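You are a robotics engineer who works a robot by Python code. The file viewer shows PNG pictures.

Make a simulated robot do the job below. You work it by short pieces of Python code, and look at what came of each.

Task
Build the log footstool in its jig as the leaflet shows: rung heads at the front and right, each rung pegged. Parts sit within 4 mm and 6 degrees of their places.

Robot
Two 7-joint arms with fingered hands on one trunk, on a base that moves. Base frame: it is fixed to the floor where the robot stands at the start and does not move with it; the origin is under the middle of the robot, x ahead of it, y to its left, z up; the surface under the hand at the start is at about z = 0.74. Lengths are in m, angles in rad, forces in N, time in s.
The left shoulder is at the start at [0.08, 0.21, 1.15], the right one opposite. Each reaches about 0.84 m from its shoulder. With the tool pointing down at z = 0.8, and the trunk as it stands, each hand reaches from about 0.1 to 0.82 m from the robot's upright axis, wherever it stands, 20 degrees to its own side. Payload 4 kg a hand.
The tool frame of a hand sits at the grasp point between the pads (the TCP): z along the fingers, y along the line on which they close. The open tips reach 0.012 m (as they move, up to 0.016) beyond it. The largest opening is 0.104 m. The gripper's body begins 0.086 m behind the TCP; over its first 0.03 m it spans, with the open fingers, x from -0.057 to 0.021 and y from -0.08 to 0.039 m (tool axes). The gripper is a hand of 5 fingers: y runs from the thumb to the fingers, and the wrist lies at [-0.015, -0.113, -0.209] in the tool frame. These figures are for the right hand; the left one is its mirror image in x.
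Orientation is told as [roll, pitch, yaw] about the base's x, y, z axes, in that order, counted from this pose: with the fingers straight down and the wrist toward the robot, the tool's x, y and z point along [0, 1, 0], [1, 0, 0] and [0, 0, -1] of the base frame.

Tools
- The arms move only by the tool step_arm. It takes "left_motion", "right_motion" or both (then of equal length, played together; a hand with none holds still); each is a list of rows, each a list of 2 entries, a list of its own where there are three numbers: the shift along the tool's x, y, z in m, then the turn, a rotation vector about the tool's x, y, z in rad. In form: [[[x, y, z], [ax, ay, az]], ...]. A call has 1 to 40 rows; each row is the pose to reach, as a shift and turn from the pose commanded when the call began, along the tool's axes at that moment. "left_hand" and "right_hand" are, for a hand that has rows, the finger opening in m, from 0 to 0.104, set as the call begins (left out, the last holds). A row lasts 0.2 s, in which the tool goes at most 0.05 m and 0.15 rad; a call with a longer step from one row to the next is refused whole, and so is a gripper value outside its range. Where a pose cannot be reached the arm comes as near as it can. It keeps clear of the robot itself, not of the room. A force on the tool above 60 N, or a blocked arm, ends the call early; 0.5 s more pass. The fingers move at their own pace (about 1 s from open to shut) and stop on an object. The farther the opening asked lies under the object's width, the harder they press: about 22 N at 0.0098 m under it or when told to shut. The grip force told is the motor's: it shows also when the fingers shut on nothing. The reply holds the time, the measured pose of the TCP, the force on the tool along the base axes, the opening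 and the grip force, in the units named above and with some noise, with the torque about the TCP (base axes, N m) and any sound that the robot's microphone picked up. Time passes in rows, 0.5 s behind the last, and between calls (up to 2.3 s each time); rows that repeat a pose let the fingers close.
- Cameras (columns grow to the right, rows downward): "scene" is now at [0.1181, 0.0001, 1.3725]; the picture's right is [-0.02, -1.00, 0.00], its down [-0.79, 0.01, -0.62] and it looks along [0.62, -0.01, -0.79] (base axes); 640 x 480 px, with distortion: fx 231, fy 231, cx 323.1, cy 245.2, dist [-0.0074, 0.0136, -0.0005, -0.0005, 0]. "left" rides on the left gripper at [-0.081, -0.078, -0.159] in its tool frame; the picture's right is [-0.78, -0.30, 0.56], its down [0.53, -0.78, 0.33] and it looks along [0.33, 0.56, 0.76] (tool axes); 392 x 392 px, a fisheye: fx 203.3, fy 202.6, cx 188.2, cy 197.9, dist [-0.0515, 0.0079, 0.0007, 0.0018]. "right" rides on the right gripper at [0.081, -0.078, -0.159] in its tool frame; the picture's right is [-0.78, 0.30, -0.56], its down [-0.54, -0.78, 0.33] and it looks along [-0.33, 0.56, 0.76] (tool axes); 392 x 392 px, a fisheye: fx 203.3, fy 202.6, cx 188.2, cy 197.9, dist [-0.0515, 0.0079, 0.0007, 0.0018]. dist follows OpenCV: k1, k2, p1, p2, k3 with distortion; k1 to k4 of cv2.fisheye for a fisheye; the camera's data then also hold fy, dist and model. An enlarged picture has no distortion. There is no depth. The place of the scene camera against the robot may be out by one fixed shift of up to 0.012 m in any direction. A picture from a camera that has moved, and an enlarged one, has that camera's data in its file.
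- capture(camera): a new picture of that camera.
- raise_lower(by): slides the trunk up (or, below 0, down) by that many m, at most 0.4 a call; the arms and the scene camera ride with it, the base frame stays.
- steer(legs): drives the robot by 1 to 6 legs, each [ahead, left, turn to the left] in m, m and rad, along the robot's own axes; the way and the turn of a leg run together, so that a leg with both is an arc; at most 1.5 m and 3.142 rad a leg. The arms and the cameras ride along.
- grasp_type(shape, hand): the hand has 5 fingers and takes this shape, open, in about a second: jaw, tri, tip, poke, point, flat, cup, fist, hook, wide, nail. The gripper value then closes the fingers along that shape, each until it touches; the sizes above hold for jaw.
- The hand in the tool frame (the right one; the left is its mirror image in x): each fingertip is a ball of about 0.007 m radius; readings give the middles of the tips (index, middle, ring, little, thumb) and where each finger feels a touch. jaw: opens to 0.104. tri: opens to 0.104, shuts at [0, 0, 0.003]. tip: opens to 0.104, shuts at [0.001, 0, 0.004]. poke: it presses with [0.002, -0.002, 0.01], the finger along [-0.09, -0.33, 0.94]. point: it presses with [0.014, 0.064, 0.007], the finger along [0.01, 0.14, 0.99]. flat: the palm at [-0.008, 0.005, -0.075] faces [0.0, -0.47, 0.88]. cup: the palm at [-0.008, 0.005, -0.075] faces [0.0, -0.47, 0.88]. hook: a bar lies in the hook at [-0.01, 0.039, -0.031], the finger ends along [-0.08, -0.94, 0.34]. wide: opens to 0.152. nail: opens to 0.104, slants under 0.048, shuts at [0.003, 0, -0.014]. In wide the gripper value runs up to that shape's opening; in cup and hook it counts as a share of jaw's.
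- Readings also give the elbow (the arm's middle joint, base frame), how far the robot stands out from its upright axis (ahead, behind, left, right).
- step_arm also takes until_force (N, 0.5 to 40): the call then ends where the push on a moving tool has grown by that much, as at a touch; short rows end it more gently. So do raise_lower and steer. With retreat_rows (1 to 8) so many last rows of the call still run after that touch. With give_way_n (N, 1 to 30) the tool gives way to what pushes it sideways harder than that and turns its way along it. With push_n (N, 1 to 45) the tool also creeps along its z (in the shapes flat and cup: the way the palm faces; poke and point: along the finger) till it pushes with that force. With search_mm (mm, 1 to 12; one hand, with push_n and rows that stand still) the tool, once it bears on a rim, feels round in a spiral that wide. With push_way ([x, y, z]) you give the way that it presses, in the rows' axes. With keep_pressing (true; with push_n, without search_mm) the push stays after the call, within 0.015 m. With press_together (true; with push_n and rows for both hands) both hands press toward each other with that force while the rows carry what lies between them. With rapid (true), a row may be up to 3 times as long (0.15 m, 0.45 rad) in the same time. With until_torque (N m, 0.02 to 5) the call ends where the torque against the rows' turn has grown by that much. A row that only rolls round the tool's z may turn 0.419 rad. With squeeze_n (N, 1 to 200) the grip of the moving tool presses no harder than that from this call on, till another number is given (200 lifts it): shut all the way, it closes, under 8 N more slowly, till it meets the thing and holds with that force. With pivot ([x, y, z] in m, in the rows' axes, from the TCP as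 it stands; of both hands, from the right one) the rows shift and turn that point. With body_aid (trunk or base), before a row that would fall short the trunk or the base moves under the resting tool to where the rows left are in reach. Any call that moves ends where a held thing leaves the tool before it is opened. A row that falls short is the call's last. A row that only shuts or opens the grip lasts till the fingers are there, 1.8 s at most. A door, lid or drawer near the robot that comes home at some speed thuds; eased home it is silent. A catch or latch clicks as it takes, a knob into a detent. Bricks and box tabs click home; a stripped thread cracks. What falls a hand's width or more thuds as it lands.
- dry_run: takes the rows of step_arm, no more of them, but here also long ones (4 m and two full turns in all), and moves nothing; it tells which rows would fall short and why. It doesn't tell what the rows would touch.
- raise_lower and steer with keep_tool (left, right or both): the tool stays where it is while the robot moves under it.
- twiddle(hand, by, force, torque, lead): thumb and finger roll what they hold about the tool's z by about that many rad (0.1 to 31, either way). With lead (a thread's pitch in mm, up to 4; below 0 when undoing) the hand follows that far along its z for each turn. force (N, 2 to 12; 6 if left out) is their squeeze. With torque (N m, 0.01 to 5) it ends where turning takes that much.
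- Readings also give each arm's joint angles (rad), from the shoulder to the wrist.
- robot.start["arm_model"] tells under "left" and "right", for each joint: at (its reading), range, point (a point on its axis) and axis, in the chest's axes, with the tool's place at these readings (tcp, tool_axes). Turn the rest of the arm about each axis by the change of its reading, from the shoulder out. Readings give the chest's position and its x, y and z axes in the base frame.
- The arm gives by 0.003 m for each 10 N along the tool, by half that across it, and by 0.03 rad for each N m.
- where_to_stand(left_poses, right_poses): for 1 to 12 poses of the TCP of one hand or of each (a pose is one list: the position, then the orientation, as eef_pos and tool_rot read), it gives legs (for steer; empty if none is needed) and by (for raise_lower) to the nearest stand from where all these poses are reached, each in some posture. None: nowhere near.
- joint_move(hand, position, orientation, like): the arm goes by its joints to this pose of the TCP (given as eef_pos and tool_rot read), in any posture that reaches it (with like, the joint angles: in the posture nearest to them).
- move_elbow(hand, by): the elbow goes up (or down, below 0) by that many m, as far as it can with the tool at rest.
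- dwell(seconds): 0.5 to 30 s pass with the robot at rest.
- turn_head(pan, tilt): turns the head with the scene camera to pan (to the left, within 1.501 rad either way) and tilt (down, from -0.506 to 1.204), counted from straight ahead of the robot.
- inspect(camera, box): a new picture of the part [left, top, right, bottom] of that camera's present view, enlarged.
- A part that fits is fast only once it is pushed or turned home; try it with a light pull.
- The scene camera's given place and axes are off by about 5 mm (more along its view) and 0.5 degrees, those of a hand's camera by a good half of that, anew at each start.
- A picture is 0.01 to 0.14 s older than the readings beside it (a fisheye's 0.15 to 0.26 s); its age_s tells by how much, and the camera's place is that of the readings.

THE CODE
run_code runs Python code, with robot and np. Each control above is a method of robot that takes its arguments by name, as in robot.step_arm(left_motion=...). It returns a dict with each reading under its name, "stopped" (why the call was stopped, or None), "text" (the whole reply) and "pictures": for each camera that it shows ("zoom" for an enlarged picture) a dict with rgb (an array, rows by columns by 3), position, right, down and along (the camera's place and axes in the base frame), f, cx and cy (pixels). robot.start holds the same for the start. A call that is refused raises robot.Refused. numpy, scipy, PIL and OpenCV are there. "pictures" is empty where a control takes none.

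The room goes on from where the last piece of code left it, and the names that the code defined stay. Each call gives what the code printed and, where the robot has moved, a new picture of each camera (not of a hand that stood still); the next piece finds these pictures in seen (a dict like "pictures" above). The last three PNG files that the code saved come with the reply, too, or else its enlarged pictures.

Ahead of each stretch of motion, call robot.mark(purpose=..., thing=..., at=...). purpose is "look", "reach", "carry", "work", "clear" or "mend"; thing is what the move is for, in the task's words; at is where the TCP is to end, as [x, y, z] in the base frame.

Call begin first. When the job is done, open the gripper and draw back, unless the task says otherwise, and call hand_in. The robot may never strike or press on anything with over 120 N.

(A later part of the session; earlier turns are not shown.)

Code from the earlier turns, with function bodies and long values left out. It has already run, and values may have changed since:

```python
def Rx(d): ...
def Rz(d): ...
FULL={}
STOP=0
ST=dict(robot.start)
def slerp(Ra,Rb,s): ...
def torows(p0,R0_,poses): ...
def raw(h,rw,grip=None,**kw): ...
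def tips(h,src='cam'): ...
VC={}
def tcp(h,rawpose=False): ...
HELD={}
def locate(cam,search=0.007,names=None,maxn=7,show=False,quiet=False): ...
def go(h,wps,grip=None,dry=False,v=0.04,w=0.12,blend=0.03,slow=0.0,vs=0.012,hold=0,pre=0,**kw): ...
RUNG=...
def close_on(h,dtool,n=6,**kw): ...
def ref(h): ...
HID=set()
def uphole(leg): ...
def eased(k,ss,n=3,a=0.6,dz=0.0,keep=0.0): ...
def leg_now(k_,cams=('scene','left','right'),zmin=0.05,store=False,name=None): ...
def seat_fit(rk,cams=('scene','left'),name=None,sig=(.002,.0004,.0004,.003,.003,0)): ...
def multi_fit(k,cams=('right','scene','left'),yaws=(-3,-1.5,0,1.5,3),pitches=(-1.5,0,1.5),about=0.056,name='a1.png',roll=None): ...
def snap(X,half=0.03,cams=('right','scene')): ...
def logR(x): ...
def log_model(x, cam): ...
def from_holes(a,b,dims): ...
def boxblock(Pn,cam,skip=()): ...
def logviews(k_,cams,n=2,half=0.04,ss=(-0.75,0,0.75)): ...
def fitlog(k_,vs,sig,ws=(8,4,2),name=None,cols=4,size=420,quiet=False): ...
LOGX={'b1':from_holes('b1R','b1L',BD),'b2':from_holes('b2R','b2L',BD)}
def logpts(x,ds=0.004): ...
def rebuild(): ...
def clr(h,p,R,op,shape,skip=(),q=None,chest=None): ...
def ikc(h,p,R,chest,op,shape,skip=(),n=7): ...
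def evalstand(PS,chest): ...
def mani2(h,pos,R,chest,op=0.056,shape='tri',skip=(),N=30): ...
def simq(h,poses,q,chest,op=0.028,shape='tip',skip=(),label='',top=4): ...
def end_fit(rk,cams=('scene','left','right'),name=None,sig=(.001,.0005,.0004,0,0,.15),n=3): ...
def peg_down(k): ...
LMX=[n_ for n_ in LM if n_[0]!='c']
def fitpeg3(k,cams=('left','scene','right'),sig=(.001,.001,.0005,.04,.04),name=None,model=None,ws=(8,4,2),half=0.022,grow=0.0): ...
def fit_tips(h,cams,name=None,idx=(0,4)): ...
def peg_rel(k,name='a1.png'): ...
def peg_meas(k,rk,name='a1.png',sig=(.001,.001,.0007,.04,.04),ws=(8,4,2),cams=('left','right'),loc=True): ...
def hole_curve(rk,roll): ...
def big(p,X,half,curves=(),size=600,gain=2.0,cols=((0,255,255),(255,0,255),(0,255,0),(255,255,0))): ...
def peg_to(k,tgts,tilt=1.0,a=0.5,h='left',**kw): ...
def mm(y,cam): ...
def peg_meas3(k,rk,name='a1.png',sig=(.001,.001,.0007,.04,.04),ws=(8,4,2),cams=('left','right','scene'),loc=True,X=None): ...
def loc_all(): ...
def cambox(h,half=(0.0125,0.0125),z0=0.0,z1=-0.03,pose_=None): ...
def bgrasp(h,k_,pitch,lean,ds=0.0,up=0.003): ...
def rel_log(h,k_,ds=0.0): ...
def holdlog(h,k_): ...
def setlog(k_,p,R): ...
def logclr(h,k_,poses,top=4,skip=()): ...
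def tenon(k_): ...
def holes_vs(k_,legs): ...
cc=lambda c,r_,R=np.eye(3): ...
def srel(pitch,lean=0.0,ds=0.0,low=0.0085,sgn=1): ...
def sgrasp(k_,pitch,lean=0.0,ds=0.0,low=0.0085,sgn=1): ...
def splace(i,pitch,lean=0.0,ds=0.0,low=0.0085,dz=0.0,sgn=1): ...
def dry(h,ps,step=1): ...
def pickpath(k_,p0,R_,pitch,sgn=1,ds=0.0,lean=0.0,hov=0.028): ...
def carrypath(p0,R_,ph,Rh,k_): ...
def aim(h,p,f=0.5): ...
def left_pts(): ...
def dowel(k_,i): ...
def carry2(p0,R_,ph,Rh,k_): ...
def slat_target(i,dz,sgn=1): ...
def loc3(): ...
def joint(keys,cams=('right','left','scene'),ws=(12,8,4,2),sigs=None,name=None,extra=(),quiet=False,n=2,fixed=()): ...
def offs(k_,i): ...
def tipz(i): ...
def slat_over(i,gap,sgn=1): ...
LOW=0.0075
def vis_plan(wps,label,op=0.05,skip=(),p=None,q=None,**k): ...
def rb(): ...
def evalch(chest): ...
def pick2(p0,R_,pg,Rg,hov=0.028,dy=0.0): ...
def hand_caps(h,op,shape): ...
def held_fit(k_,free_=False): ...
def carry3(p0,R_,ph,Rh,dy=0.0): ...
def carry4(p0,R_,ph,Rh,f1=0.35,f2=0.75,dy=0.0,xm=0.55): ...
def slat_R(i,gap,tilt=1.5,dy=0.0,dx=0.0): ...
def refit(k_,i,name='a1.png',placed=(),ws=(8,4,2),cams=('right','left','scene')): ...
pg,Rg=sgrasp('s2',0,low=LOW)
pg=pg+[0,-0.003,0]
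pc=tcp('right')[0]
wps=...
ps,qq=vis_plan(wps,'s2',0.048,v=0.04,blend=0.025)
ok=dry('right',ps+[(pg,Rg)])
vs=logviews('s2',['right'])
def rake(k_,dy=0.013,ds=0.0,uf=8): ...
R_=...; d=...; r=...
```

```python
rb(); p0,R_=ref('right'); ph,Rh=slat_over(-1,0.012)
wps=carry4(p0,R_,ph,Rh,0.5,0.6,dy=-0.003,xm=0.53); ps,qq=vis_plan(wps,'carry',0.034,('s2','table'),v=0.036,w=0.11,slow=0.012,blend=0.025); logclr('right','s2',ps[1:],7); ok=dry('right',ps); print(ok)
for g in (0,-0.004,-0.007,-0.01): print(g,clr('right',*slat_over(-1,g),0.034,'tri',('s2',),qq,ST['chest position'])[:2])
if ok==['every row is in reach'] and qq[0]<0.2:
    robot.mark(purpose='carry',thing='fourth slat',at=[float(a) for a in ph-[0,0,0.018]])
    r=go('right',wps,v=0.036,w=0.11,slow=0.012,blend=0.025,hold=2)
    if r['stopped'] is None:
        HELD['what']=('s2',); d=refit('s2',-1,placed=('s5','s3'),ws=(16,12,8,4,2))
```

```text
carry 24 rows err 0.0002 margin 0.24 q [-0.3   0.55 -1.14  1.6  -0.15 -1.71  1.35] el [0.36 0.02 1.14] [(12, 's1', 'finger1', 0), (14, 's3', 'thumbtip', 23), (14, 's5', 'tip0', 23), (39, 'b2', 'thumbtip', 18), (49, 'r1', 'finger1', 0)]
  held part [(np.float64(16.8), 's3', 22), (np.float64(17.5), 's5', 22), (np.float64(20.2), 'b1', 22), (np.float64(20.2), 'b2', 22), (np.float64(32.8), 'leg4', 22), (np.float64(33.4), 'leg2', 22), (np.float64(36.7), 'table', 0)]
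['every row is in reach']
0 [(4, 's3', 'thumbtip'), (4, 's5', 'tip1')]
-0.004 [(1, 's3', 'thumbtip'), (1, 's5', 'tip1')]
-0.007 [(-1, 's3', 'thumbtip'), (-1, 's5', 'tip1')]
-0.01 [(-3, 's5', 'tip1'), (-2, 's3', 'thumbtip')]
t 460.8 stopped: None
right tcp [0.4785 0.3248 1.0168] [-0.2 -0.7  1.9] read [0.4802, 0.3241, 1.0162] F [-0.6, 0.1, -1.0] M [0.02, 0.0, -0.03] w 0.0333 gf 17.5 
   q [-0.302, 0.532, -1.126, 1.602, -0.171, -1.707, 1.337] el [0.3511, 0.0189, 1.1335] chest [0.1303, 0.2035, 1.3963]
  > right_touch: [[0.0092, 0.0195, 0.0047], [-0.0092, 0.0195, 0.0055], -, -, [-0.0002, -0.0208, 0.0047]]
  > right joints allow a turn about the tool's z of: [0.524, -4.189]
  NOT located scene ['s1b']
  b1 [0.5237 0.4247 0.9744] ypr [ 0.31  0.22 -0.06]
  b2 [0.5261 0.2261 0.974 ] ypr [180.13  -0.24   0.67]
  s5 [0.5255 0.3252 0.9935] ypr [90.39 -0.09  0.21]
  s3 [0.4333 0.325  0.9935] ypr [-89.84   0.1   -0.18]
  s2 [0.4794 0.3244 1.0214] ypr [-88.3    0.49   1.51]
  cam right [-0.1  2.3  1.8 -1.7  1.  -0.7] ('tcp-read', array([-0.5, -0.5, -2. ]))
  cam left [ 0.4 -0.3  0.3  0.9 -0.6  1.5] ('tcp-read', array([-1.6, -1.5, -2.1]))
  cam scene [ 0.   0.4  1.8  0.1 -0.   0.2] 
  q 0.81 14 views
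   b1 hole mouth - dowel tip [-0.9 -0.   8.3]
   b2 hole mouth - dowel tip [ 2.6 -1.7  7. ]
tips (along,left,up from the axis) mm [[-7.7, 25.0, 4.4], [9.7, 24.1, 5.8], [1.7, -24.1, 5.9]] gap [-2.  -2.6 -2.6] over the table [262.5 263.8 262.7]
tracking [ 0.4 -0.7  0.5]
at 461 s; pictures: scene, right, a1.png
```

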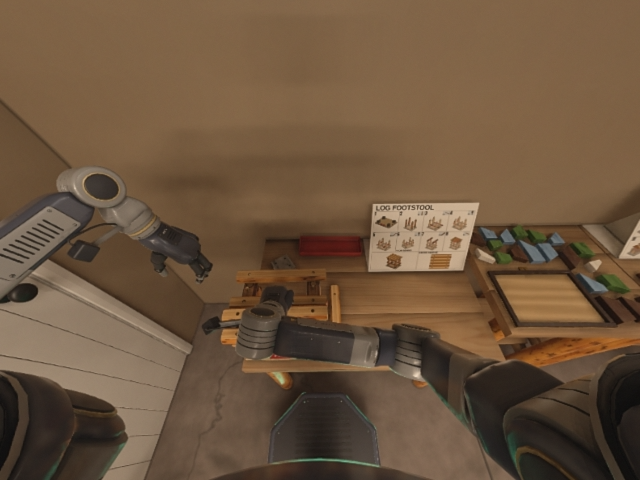

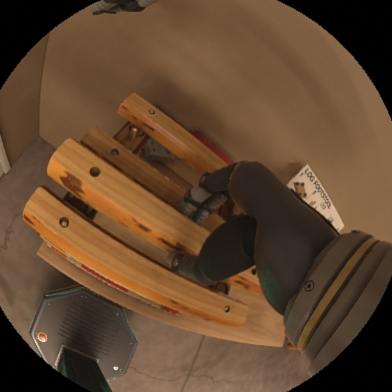

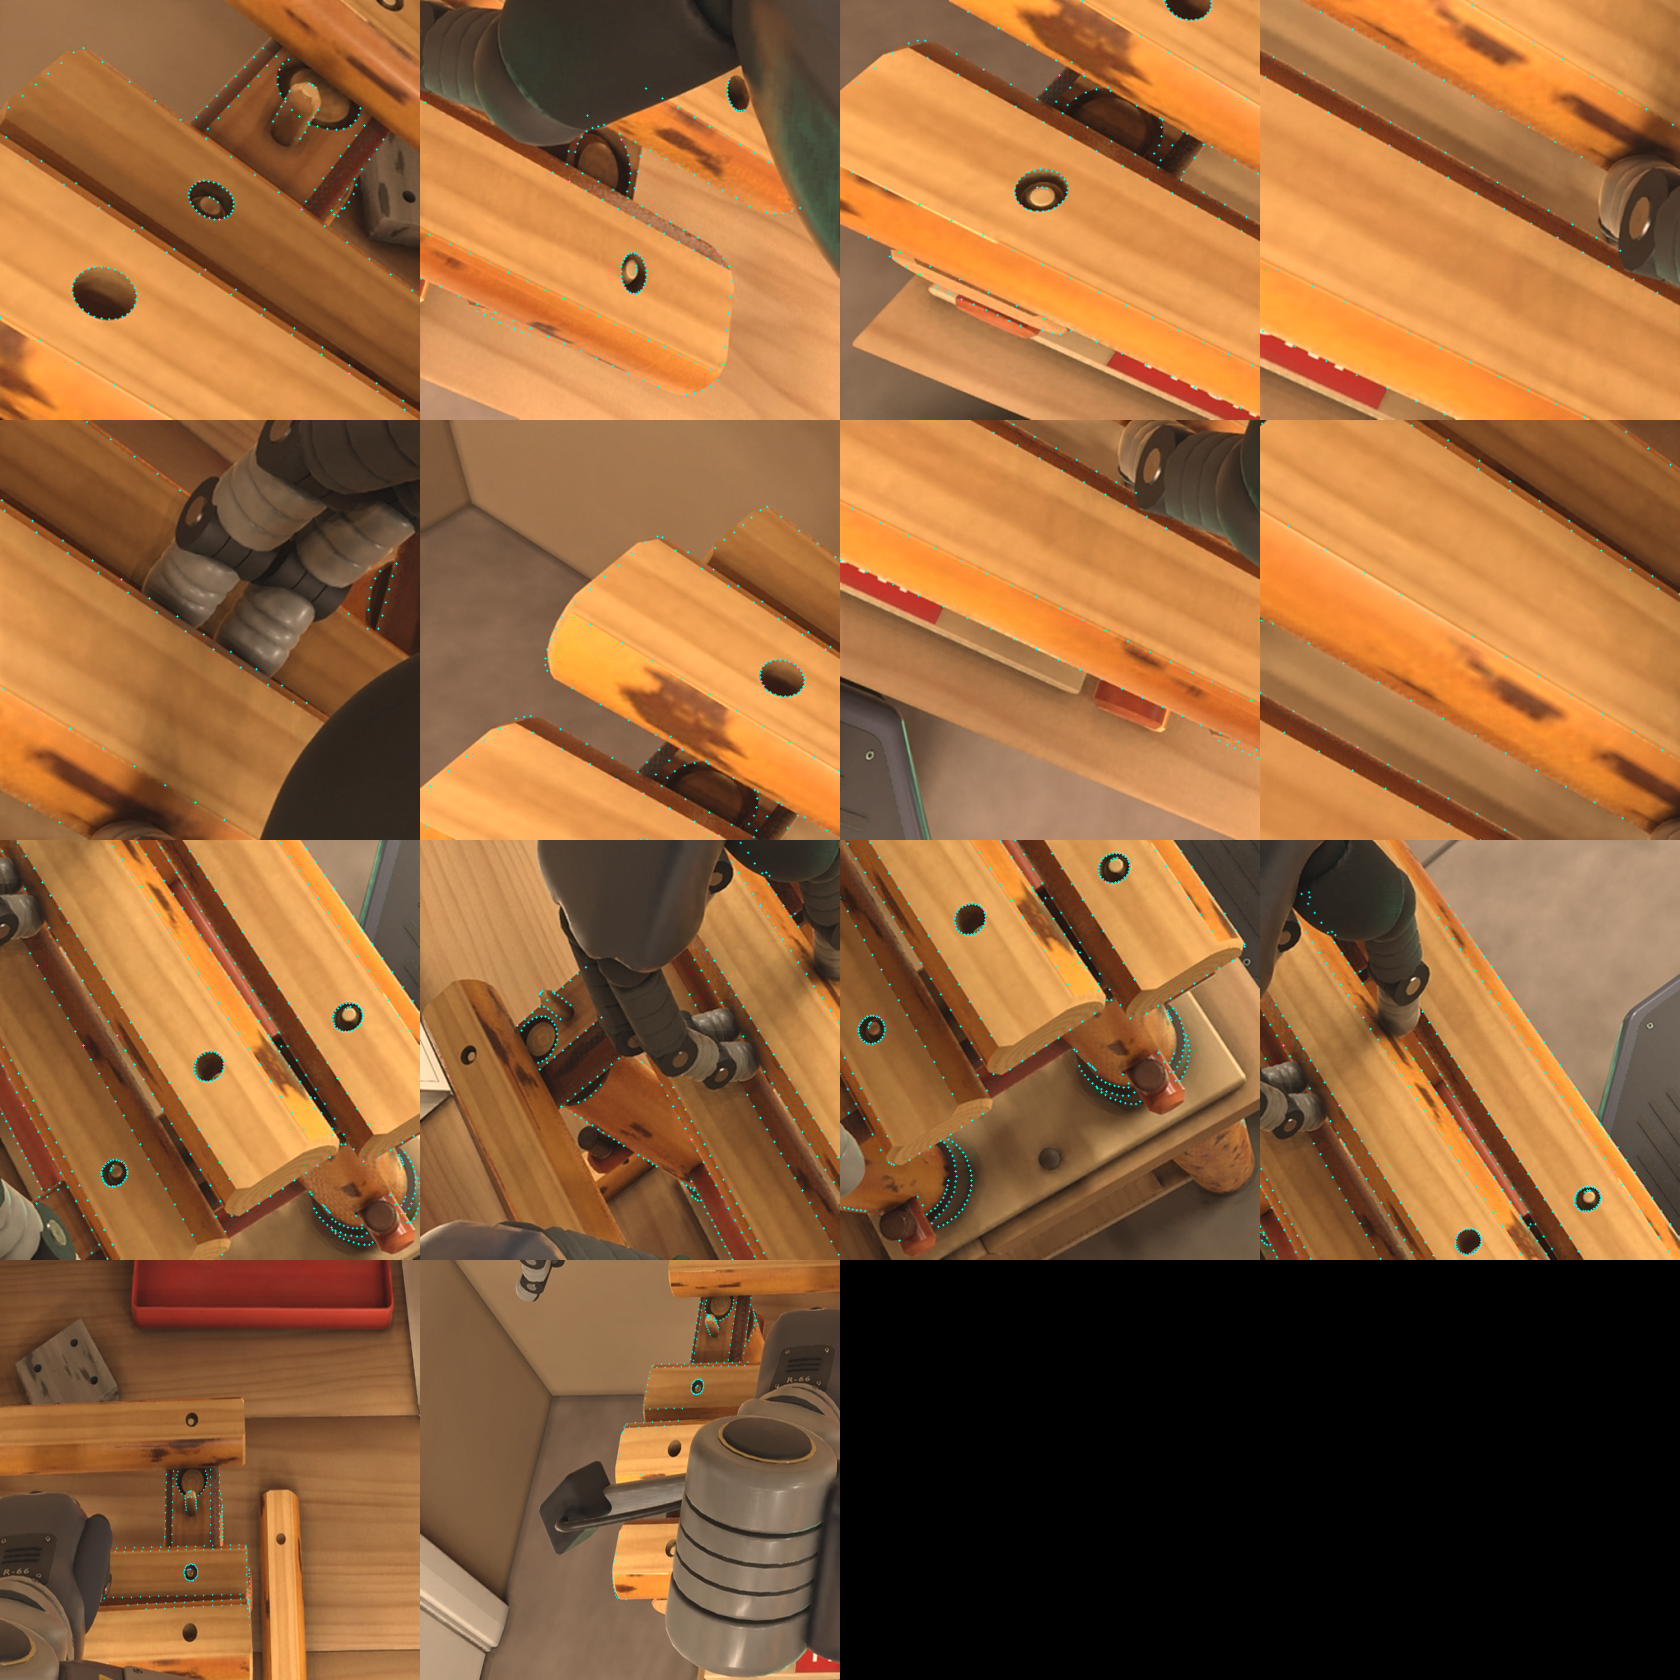

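```python
pa,Ra=slat_over(-1,0.0012)
r=go('right',[(aim('right',pa,0.2)+[-0.0003,0,0],Ra)],v=0.004,w=0.015,hold=2)
d=refit('s2',-1,placed=('s5','s3'),ws=(10,6,3,2))
```

```text
t 461.9 stopped: None
right tcp [0.4788 0.3247 1.0105] [-0.8  1.   1. ] read [0.4783, 0.3269, 1.0096] F [0.0, -0.7, -0.6] M [-0.02, 0.0, -0.01] w 0.0338 gf 18.6 
   q [-0.325, 0.543, -1.101, 1.569, -0.141, -1.71, 1.346] el [0.3516, 0.0225, 1.1332] chest [0.1303, 0.2035, 1.3963]
  > right_touch: [[0.0093, 0.0199, 0.0048], [-0.0093, 0.0195, 0.0053], -, -, [0.0002, -0.0196, 0.0054]]
  > right joints allow a turn about the tool's z of: [0.524, -4.014]
  NOT located scene ['s1b']
  b1 [0.5242 0.4242 0.9737] ypr [0.38 0.24 0.1 ]
  b2 [0.5264 0.2259 0.9726] ypr [179.76   0.3    0.79]
  s5 [0.5256 0.3247 0.9933] ypr [90.34 -0.06  0.04]
  s3 [0.4333 0.3245 0.9935] ypr [-89.89   0.03  -0.19]
  s2 [0.4786 0.3257 1.0151] ypr [-89.98  -0.13  -0.54]
  cam right [ 0.7 -0.6  1.2 -0.7  0.3  2.2] ('tcp-read', array([ 0.2, -2.4, -1.7]))
  cam left [ 0.1  0.7 -0.5 -1.9 -1.4  1.1] ('tcp-read', array([-1.5, -1.9, -1.6]))
  cam scene [ 0.2  0.2  2.2  0.2 -0.   2.3] 
  q 0.81 14 views
   b1 hole mouth - dowel tip [0.1 1.8 1.5]
   b2 hole mouth - dowel tip [-1.8 -0.8  3.6]
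tips (along,left,up from the axis) mm [[-7.6, 24.7, 4.5], [9.8, 24.0, 5.9], [2.2, -24.2, 5.8]] gap [-2.3 -2.7 -2.5] over the table [255.4 256.8 257.1]
tracking [-0.8  1.7  0.1]
at 462 s; pictures: scene, right, a1.png
```

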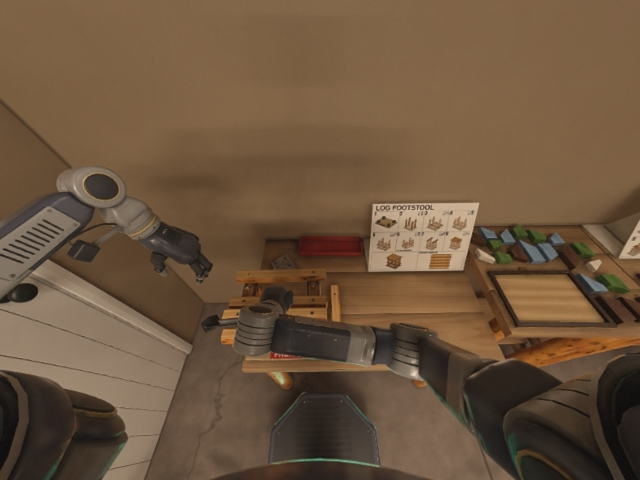

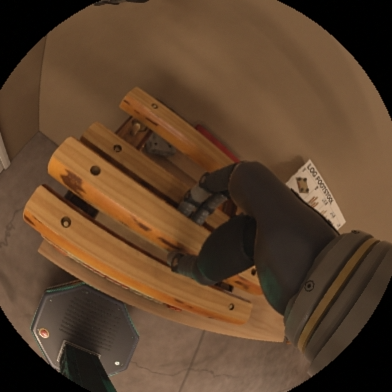

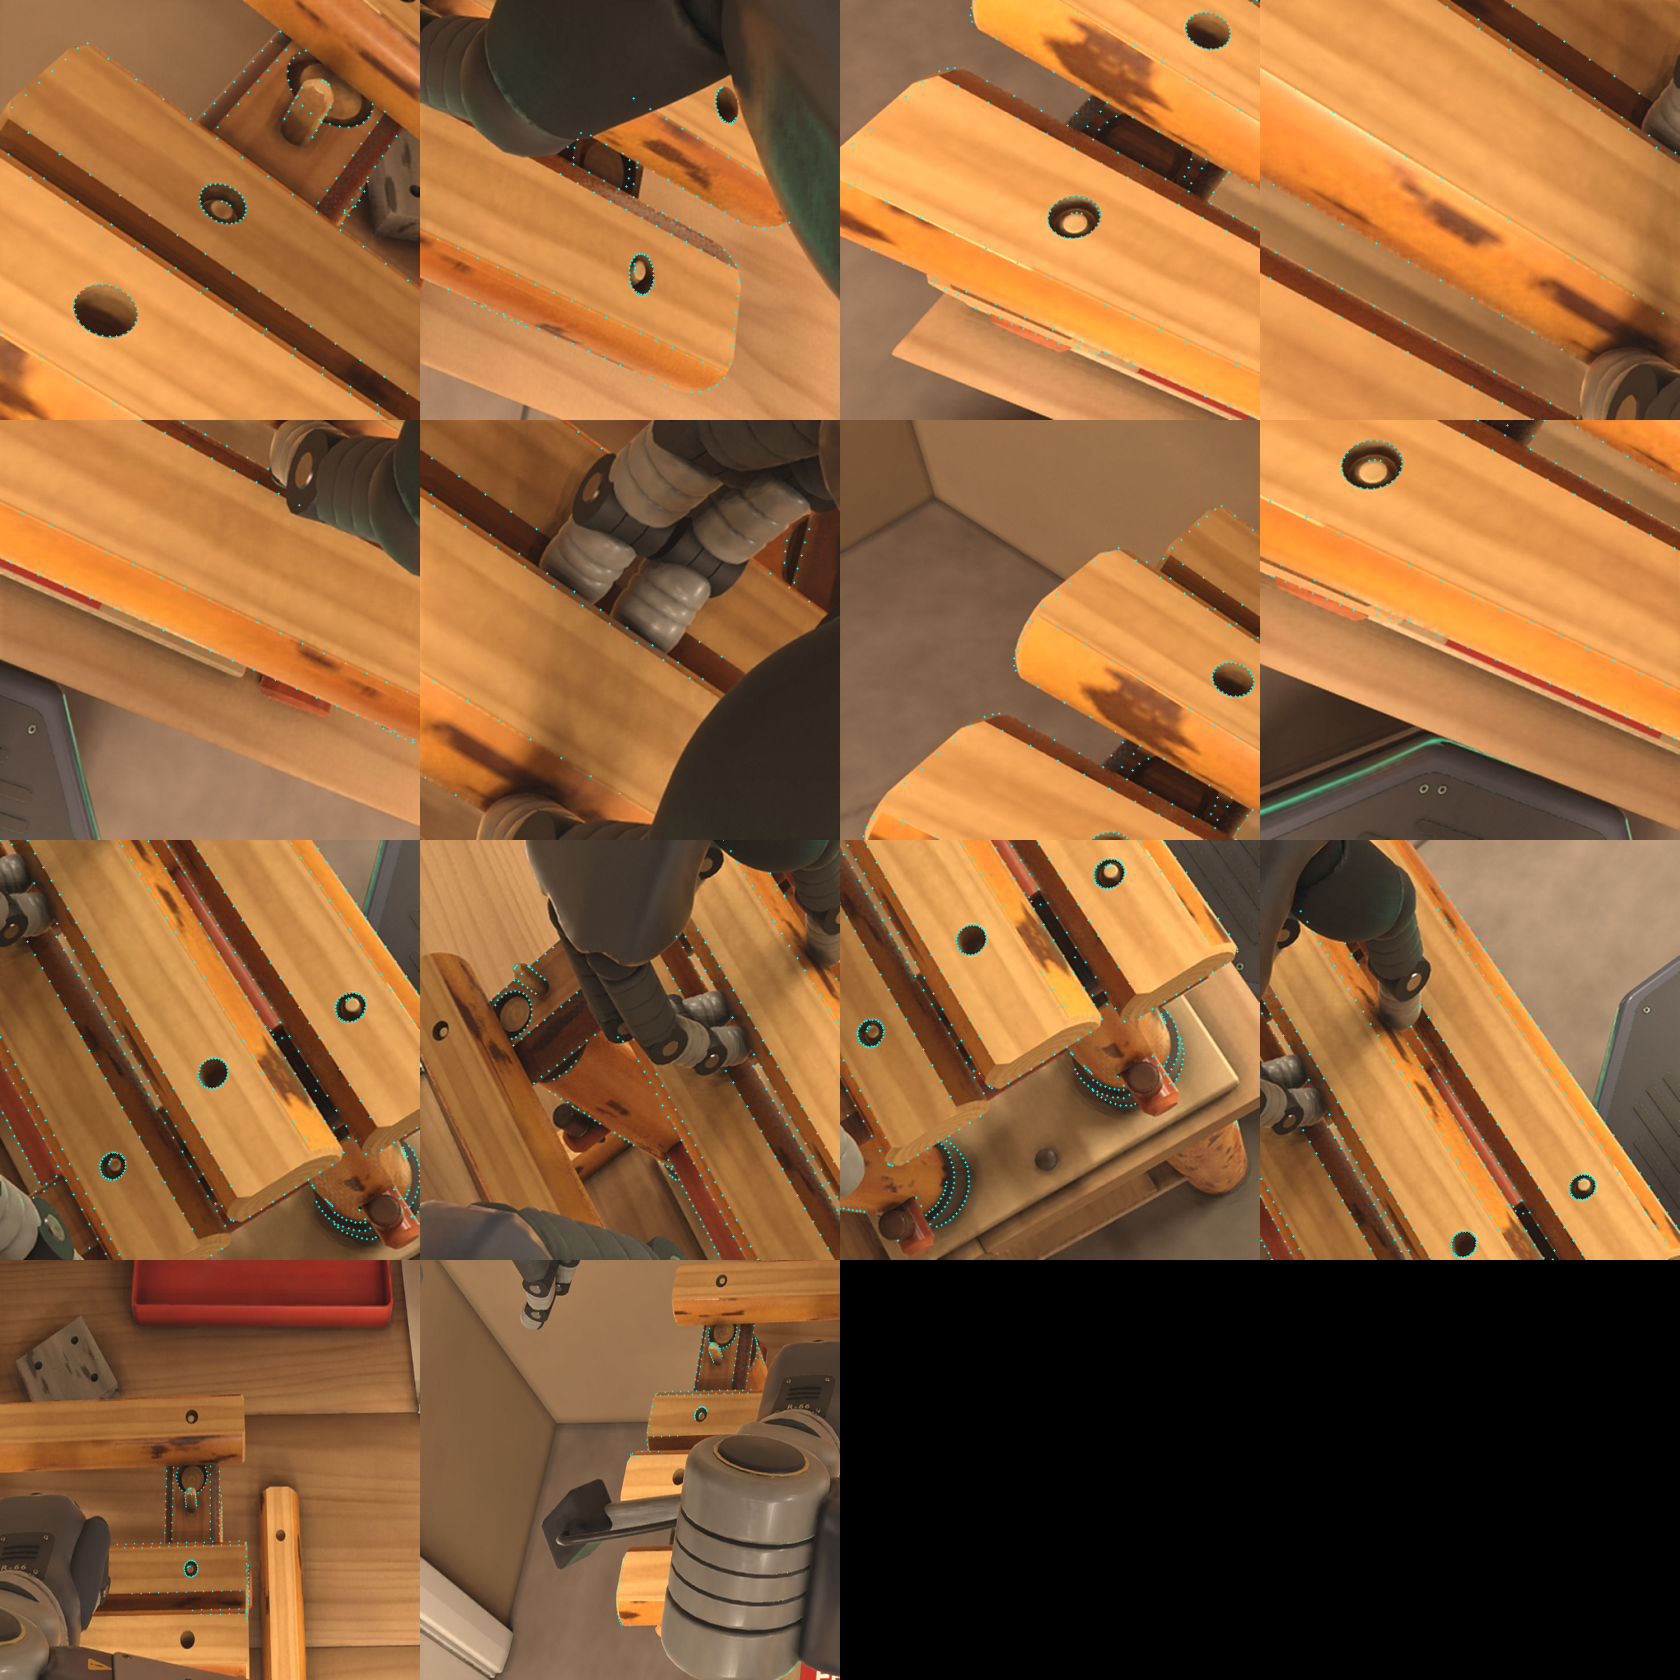

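```python
LOGX['b2'][:6]=[0.5263,0.2257,0.9740,np.radians(180.3),np.radians(-0.1),np.radians(0.7)]; SG={'b1':[0.0006,0.0006,0.0002,0.004,0.001,0.004],'b2':[0.0006,0.0006,0.0002,0.003,0.001,0.003]}
p0,R_=ref('right')
seq=[(-0.0001,-0.0004,0.001,0.4),(-0.0002,-0.0005,0.003,0.5),(-0.0003,-0.0005,0.0055,0.5),(-0.0003,-0.0005,0.008,0.5),(-0.0003,-0.0005,0.0085,0.5),(-0.0003,-0.0005,0.0085,0.5)]
r=raw('right',torows(p0,R_,[(p0+[a,b,-c],Rz(y_)@R_) for a,b,c,y_ in seq]),until_force=4)
d=refit('s2',-1,placed=('s5','s3'),ws=(16,10,6,3,2))
```

```text
t 463.3 stopped: None
right tcp [0.4779 0.3231 1.0025] [-0.8  1.1  1.6] read [0.4791, 0.3236, 1.0019] F [1.6, 0.3, -0.4] M [-0.04, 0.02, 0.04] w 0.0338 gf 17.9 
   q [-0.309, 0.522, -1.112, 1.562, -0.154, -1.684, 1.34] el [0.3485, 0.0184, 1.1344] chest [0.1304, 0.2034, 1.3963]
  > right_touch: [[0.0091, 0.021, 0.0046], [-0.0093, 0.0201, 0.0047], -, -, [0.0013, -0.0197, 0.0048]]
  > right joints allow a turn about the tool's z of: [0.698, -4.014]
  NOT located scene ['s1b']
  b1 [0.5241 0.4246 0.9737] ypr [0.53 0.14 0.18]
  b2 [0.5262 0.2258 0.9737] ypr [180.35  -0.11   0.73]
  s5 [0.5254 0.3251 0.9934] ypr [90.41 -0.1  -0.15]
  s3 [0.4331 0.3247 0.9935] ypr [-89.84   0.05  -0.33]
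  s2 [0.4785 0.3244 1.0069] ypr [-89.64  -2.52  -1.7 ]
  cam right [-0.3  0.5  0.9 -2.6 -0.6  1.2] ('tcp-read', array([-1.2, -0.8, -1.8]))
  cam left [ 0.6 -0.2 -0.1  0.4 -0.5  0.6] ('tcp-read', array([-1.7, -1.6, -1.5]))
  cam scene [0.1 0.  1.6 0.9 0.  0.1] 
  q 0.81 14 views
   b1 hole mouth - dowel tip [ -0.9  -0.6 -10.6]
   b2 hole mouth - dowel tip [-1.7 -2.1 -1.8]
tips (along,left,up from the axis) mm [[-7.8, 24.4, 5.7], [9.7, 23.8, 6.3], [2.4, -24.5, 5.6]] gap [-2.3 -2.8 -2.3] over the table [247.5 248.9 249.4]
tracking [ 0.3 -1.   0.8]
at 463 s; pictures: scene, right, a1.png
```

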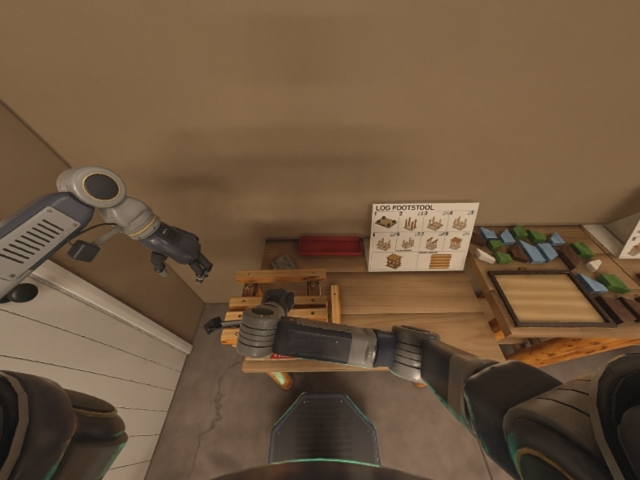

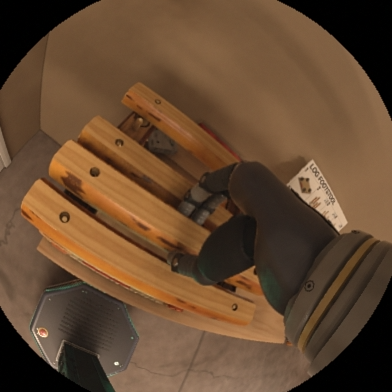

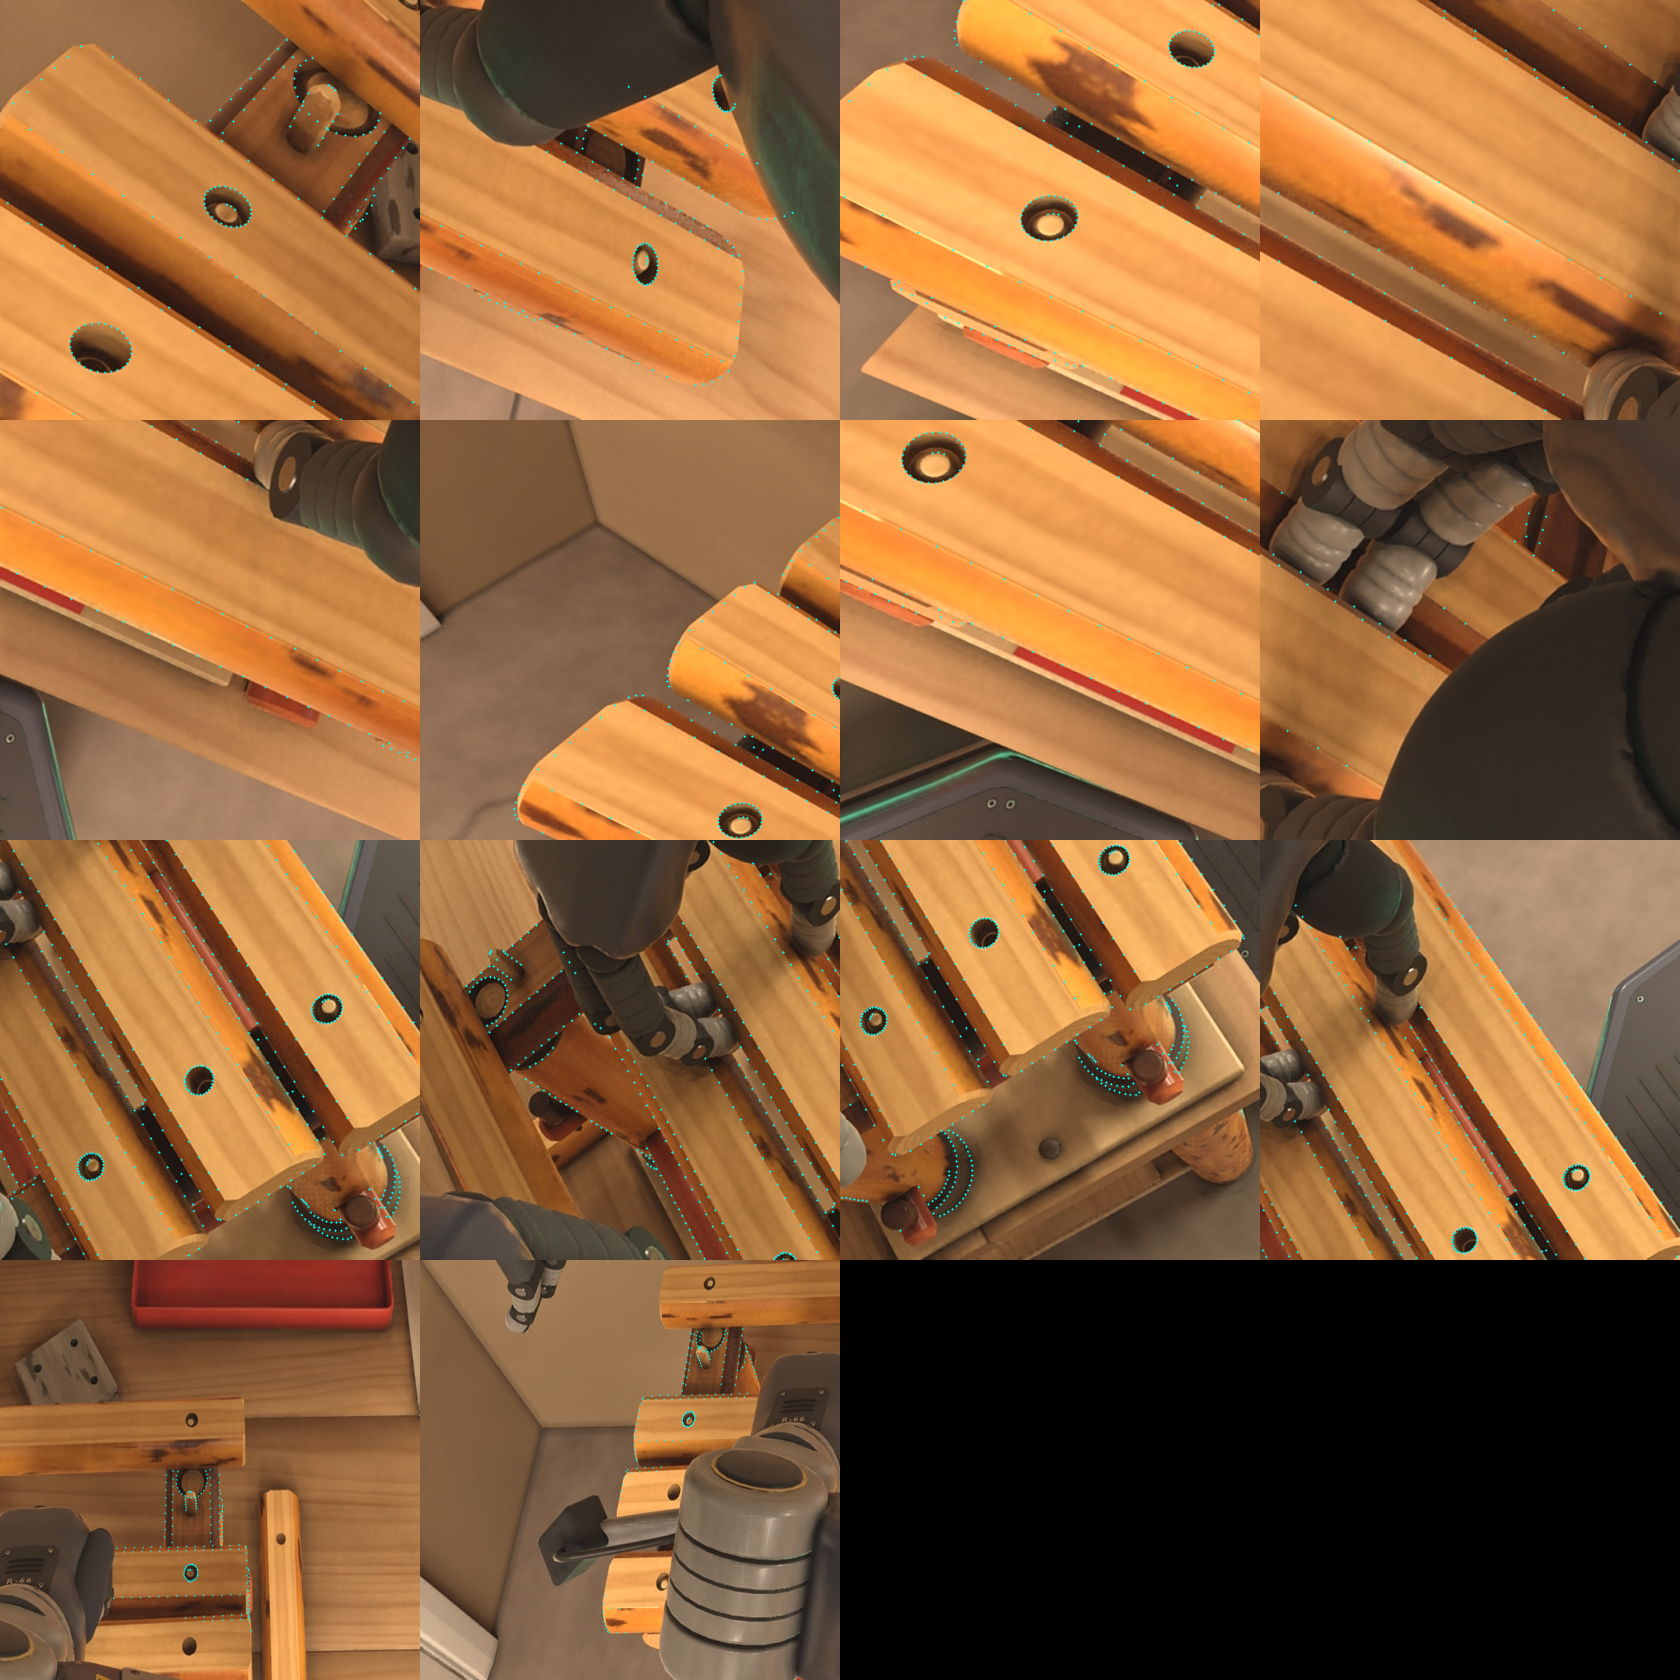

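```python
p0,R_=ref('right')
seq=[(0.0007,0.0008,0.0,0.3,0.1),(0.0012,0.0014,0.0,1.0,0.2),(0.0012,0.0014,0.0003,1.8,0.2),(0.0012,0.0014,0.0006,2.4,0.2),(0.0012,0.0014,0.0006,2.4,0.2),(0.0012,0.0014,0.0006,2.4,0.2)]
r=raw('right',torows(p0,R_,[(p0+[a,b,-c],Rz(y_)@Rx(t)@R_) for a,b,c,t,y_ in seq]),until_force=5)
d=refit('s2',-1,placed=('s5','s3'),ws=(16,10,6,3,2))
```

```text
t 465.0 stopped: None
right tcp [0.4789 0.3257 1.0026] [1.7 0.6 1.7] read [0.48, 0.326, 1.0005] F [0.0, 0.0, 1.7] M [0.0, -0.02, 0.01] w 0.0292 gf 5.6 
   q [-0.278, 0.496, -1.117, 1.585, -0.171, -1.642, 1.342] el [0.3455, 0.0109, 1.1277] chest [0.1299, 0.2033, 1.3963]
  > right_touch: [-, [-0.0048, 0.0154, 0.0096], -, -, [-0.0001, -0.0125, 0.0072]]
  > right joints allow a turn about the tool's z of: [0.698, -4.189]
  NOT located scene ['s1b']
  b1 [0.5242 0.4242 0.9736] ypr [0.66 0.1  0.13]
  b2 [0.5261 0.2254 0.9737] ypr [180.39  -0.11   0.77]
  s5 [0.5254 0.3248 0.9934] ypr [90.38 -0.09 -0.02]
  s3 [0.4329 0.3244 0.9935] ypr [-89.86   0.01   0.03]
  s2 [0.4766 0.3282 1.0086] ypr [-90.06  -3.43  -2.  ]
  cam right [-0.   1.5  1.7  0.5  0.1  0.7] ('tcp-read', array([-1.1, -2. , -0.9]))
  cam left [ 0.5  0.4 -0.7 -1.6 -0.4  0.9] ('tcp-read', array([-1.8, -1.7, -1. ]))
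  cam scene [-0.   0.9  1.9  0.1  0.1  0.2] 
  q 0.71 14 views
   b1 hole mouth - dowel tip [ -2.2   3.2 -10.5]
   b2 hole mouth - dowel tip [-4.3  1.8  1.4]
tips (along,left,up from the axis) mm [[-5.1, 24.2, 4.4], [11.2, 21.2, 3.3], [3.6, -14.5, 3.5]] gap [ -2.8  -6.  -12.5] over the table [247.9 247.8 248.8]
tracking [-0.1 -0.1 -0. ]
at 465 s; pictures: scene, right, a1.png
```

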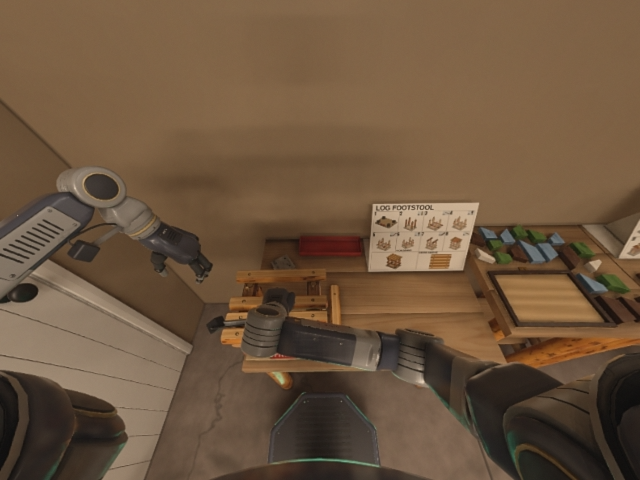

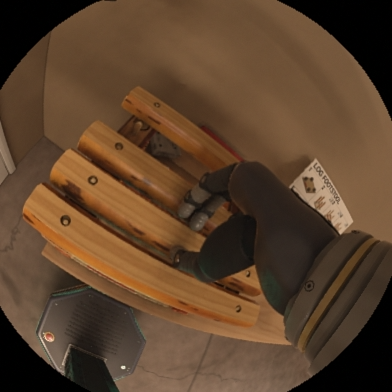

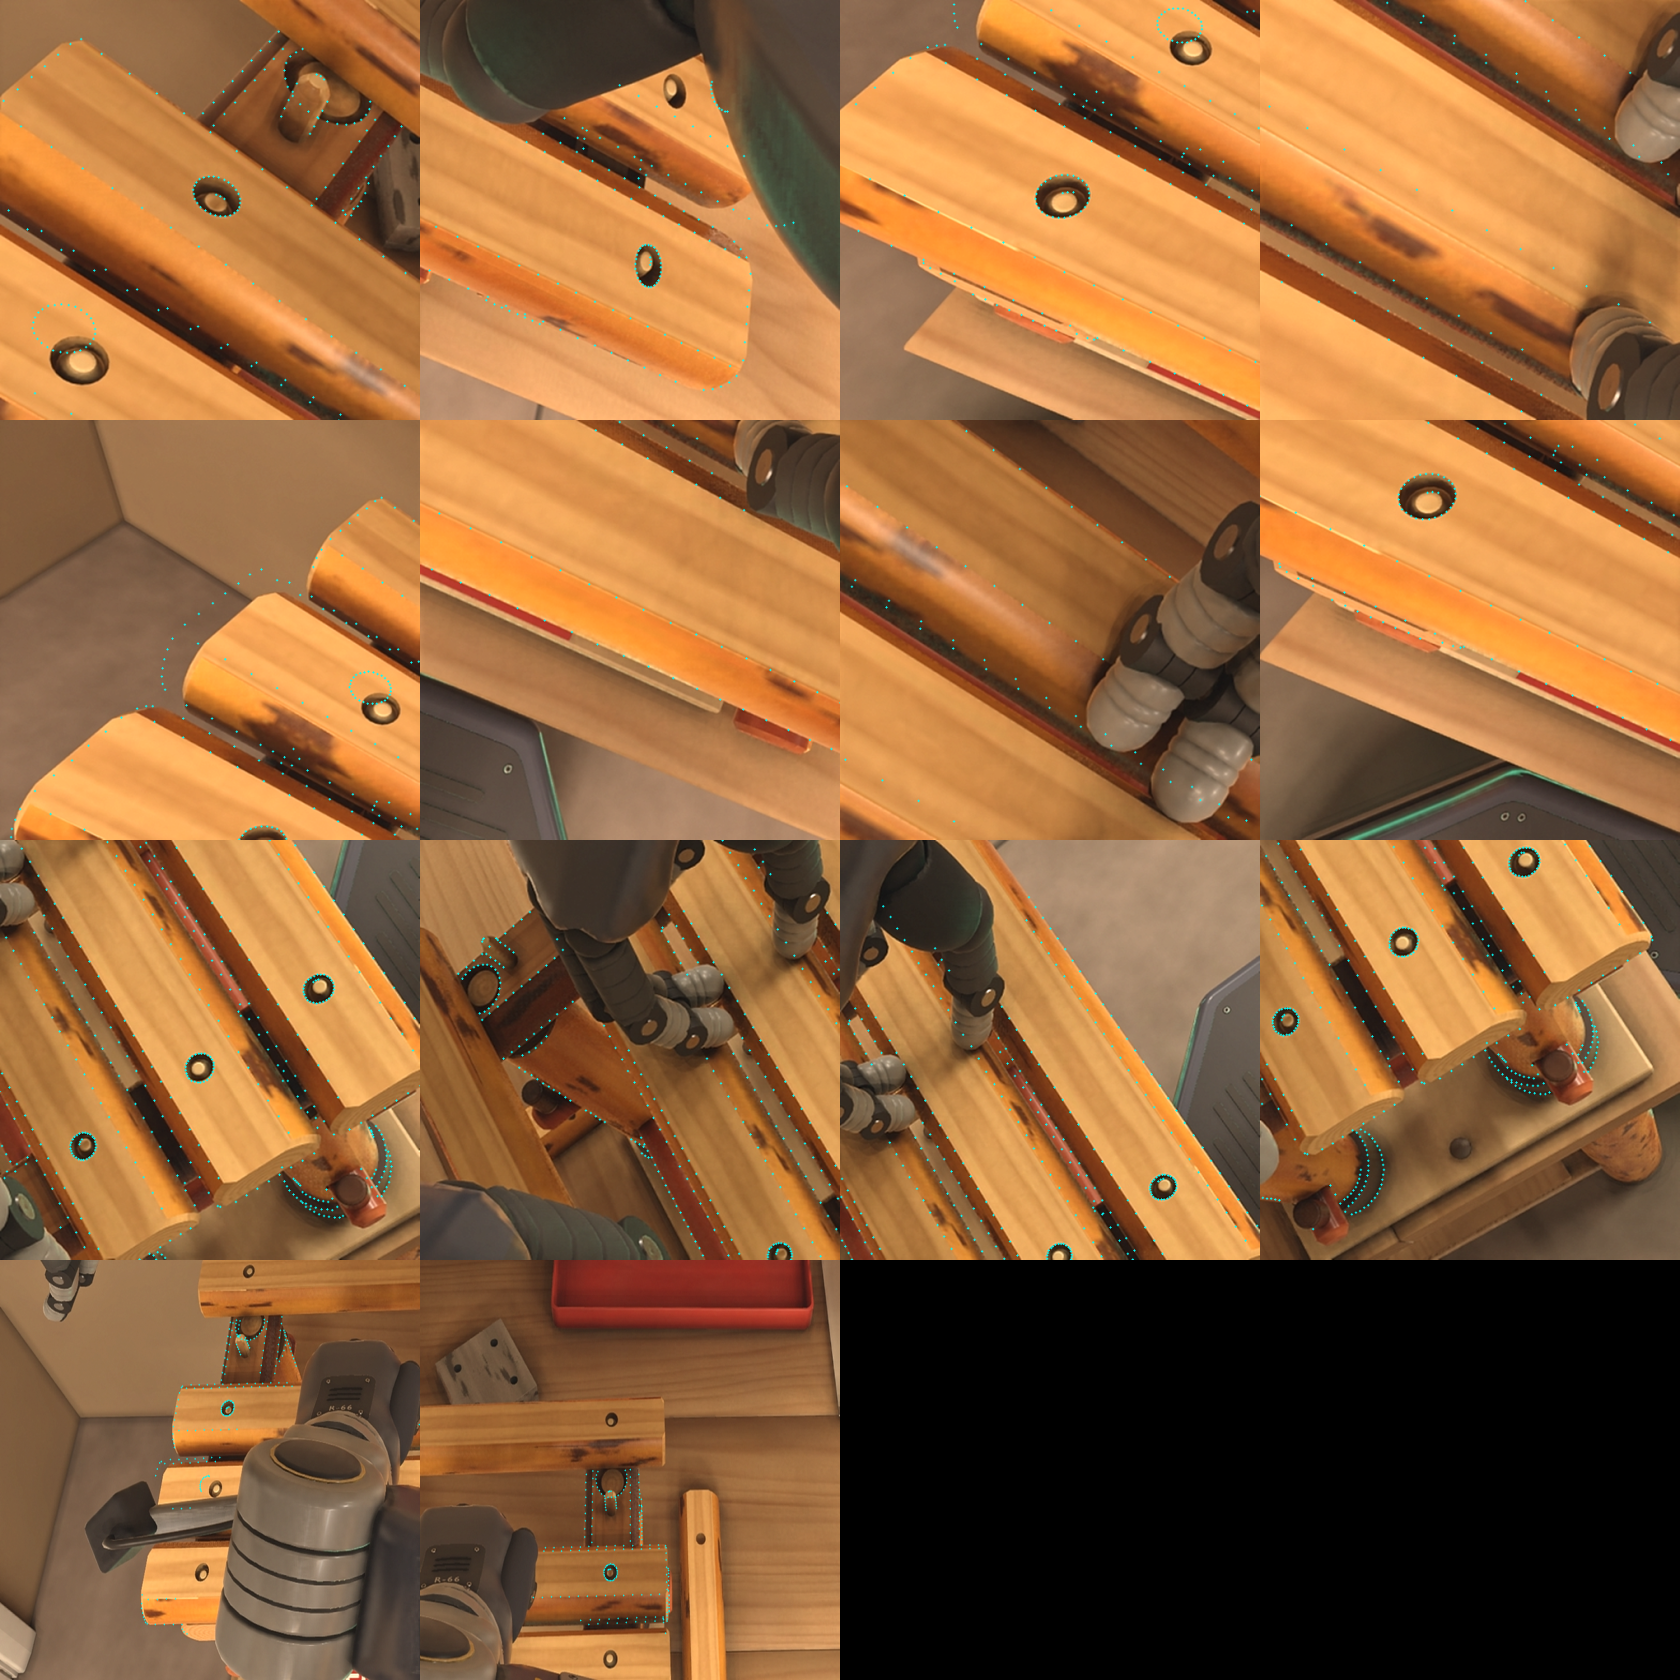

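```python
HELD['what']=(); LOGX['s2'][:6]=[0.4792,0.3248,0.9937,np.radians(-89.7),0,0]
d=refit('s2',-1,placed=('s5','s3'),ws=(12,8,4,2)); rb()
vs=logviews('s1',['scene']); fitlog('s1',vs,[0.002,0.002,0.0001,0.02,0,0]); rb()
x=LOGX['s1']; qs=np.array([0.3,0.52,-1.0,0.6,1.4,-0.9,-1.8]); ch=ST['chest position']; print(RUNG['r1'][:3])
for op in (0.06,0.075,0.09):
  for ds in (0,-0.003):
    t=op/2+0.007; pg,Rg=sgrasp('s1',0,ds=ds,low=LOW); out=[]
    for lat,z_ in [(0.008,0.83),(0.012,0.80),(0.018,0.782),(0.024,0.772),(0.027,0.765),(0.027,0.759)]:
        c=clr('right',np.array([pg[0],x[1]+lat-t,z_]),Rg,op,'tri',('table',),qs,ch); out.append([(a,b,n) for a,b,n in c if n not in('forearm','upperarm')][:2])
    print(op,ds); [print('    ',o) for o in out]
```

```text
NOT located scene ['s1b']
  b1 [0.5241 0.4244 0.9736] ypr [0.51 0.09 0.12]
  b2 [0.5262 0.2255 0.9737] ypr [180.39  -0.12   0.82]
  s5 [0.5254 0.3249 0.9934] ypr [90.38 -0.06 -0.07]
  s3 [0.4329 0.3246 0.9935] ypr [-89.86   0.1    0.02]
  s2 [0.4782 0.3244 0.9935] ypr [-89.47   0.05  -0.34]
  cam right [-0.2  0.7  1.4 -0.6 -0.8  1.3] ('tcp-read', array([-1.1, -1.8, -0.9]))
  cam left [ 0.5 -0.1 -0.1 -0.1 -0.5  0.6] ('tcp-read', array([-1.8, -1.5, -1.2]))
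  cam scene [0.  0.1 1.7 1.2 0.  0.1] 
  q 0.83 14 views
   b1 hole mouth - dowel tip [ -0.9   0.5 -19.5]
   b2 hole mouth - dowel tip [ -1.2  -1.  -19.8]
tracking [-0.1 -0.1 -0. ]
s1 [0.5587 0.1477 0.761 ] ypr [-0.06  0.    0.  ] q 0.84 
[0.5905 0.2034 0.8254]
0.06 0
     [(10, 'r1', 'finger1'), (27, 'leg3', 'finger1')]
     [(2, 'r1', 'finger1'), (24, 'leg3', 'finger1')]
     [(0, 'r1', 'finger1'), (10, 's1', 'tip0')]
     [(0, 'r1', 'finger1'), (5, 's1', 'tip0')]
     [(1, 'r1', 'finger1'), (3, 's1', 'tip0')]
     [(1, 's1', 'tip0'), (2, 'plate', 'tip0')]
0.06 -0.003
     [(12, 'r1', 'finger1'), (29, 'leg3', 'finger1')]
     [(4, 'r1', 'finger1'), (25, 'leg3', 'finger1')]
     [(3, 'r1', 'finger1'), (10, 's1', 'tip0')]
     [(3, 'r1', 'finger1'), (5, 's1', 'tip0')]
     [(3, 'r1', 'finger1'), (3, 's1', 'tip0')]
     [(1, 's1', 'tip0'), (2, 'plate', 'tip0')]
0.075 0
     [(11, 'r1', 'finger1'), (31, 'leg3', 'finger1')]
     [(3, 'r1', 'finger1'), (27, 'leg3', 'finger1')]
     [(1, 'r1', 'finger1'), (10, 's1', 'tip0')]
     [(1, 'r1', 'finger1'), (5, 's1', 'tip0')]
     [(2, 'r1', 'finger1'), (3, 's1', 'tip0')]
     [(1, 's1', 'tip0'), (2, 'plate', 'tip0')]
0.075 -0.003
     [(13, 'r1', 'finger1'), (32, 'leg3', 'finger1')]
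     [(6, 'r1', 'finger1'), (27, 's1', 'tip0')]
     [(4, 'r1', 'finger1'), (10, 's1', 'tip0')]
     [(4, 'r1', 'finger1'), (5, 's1', 'tip0')]
     [(3, 's1', 'tip0'), (5, 'r1', 'finger1')]
     [(1, 's1', 'tip0'), (3, 'plate', 'tip0')]
0.09 0
     [(13, 'r1', 'finger1'), (34, 'leg3', 'finger1')]
     [(6, 'r1', 'finger1'), (27, 's1', 'tip0')]
     [(2, 'r1', 'finger1'), (10, 's1', 'tip0')]
     [(3, 'r1', 'finger1'), (5, 's1', 'tip0')]
     [(3, 's1', 'tip0'), (5, 'r1', 'finger1')]
     [(1, 's1', 'tip0'), (3, 'plate', 'tip0')]
0.09 -0.003
     [(15, 'r1', 'finger1'), (35, 'leg3', 'finger1')]
     [(8, 'r1', 'finger1'), (27, 's1', 'tip0')]
     [(4, 'r1', 'finger1'), (10, 's1', 'tip0')]
     [(5, 'r1', 'finger1'), (5, 's1', 'tip0')]
     [(3, 's1', 'tip0'), (6, 'plate', 'tip0')]
     [(1, 's1', 'tip0'), (3, 'plate', 'tip0')]
at 465 s; pictures: scene, a1.png
```

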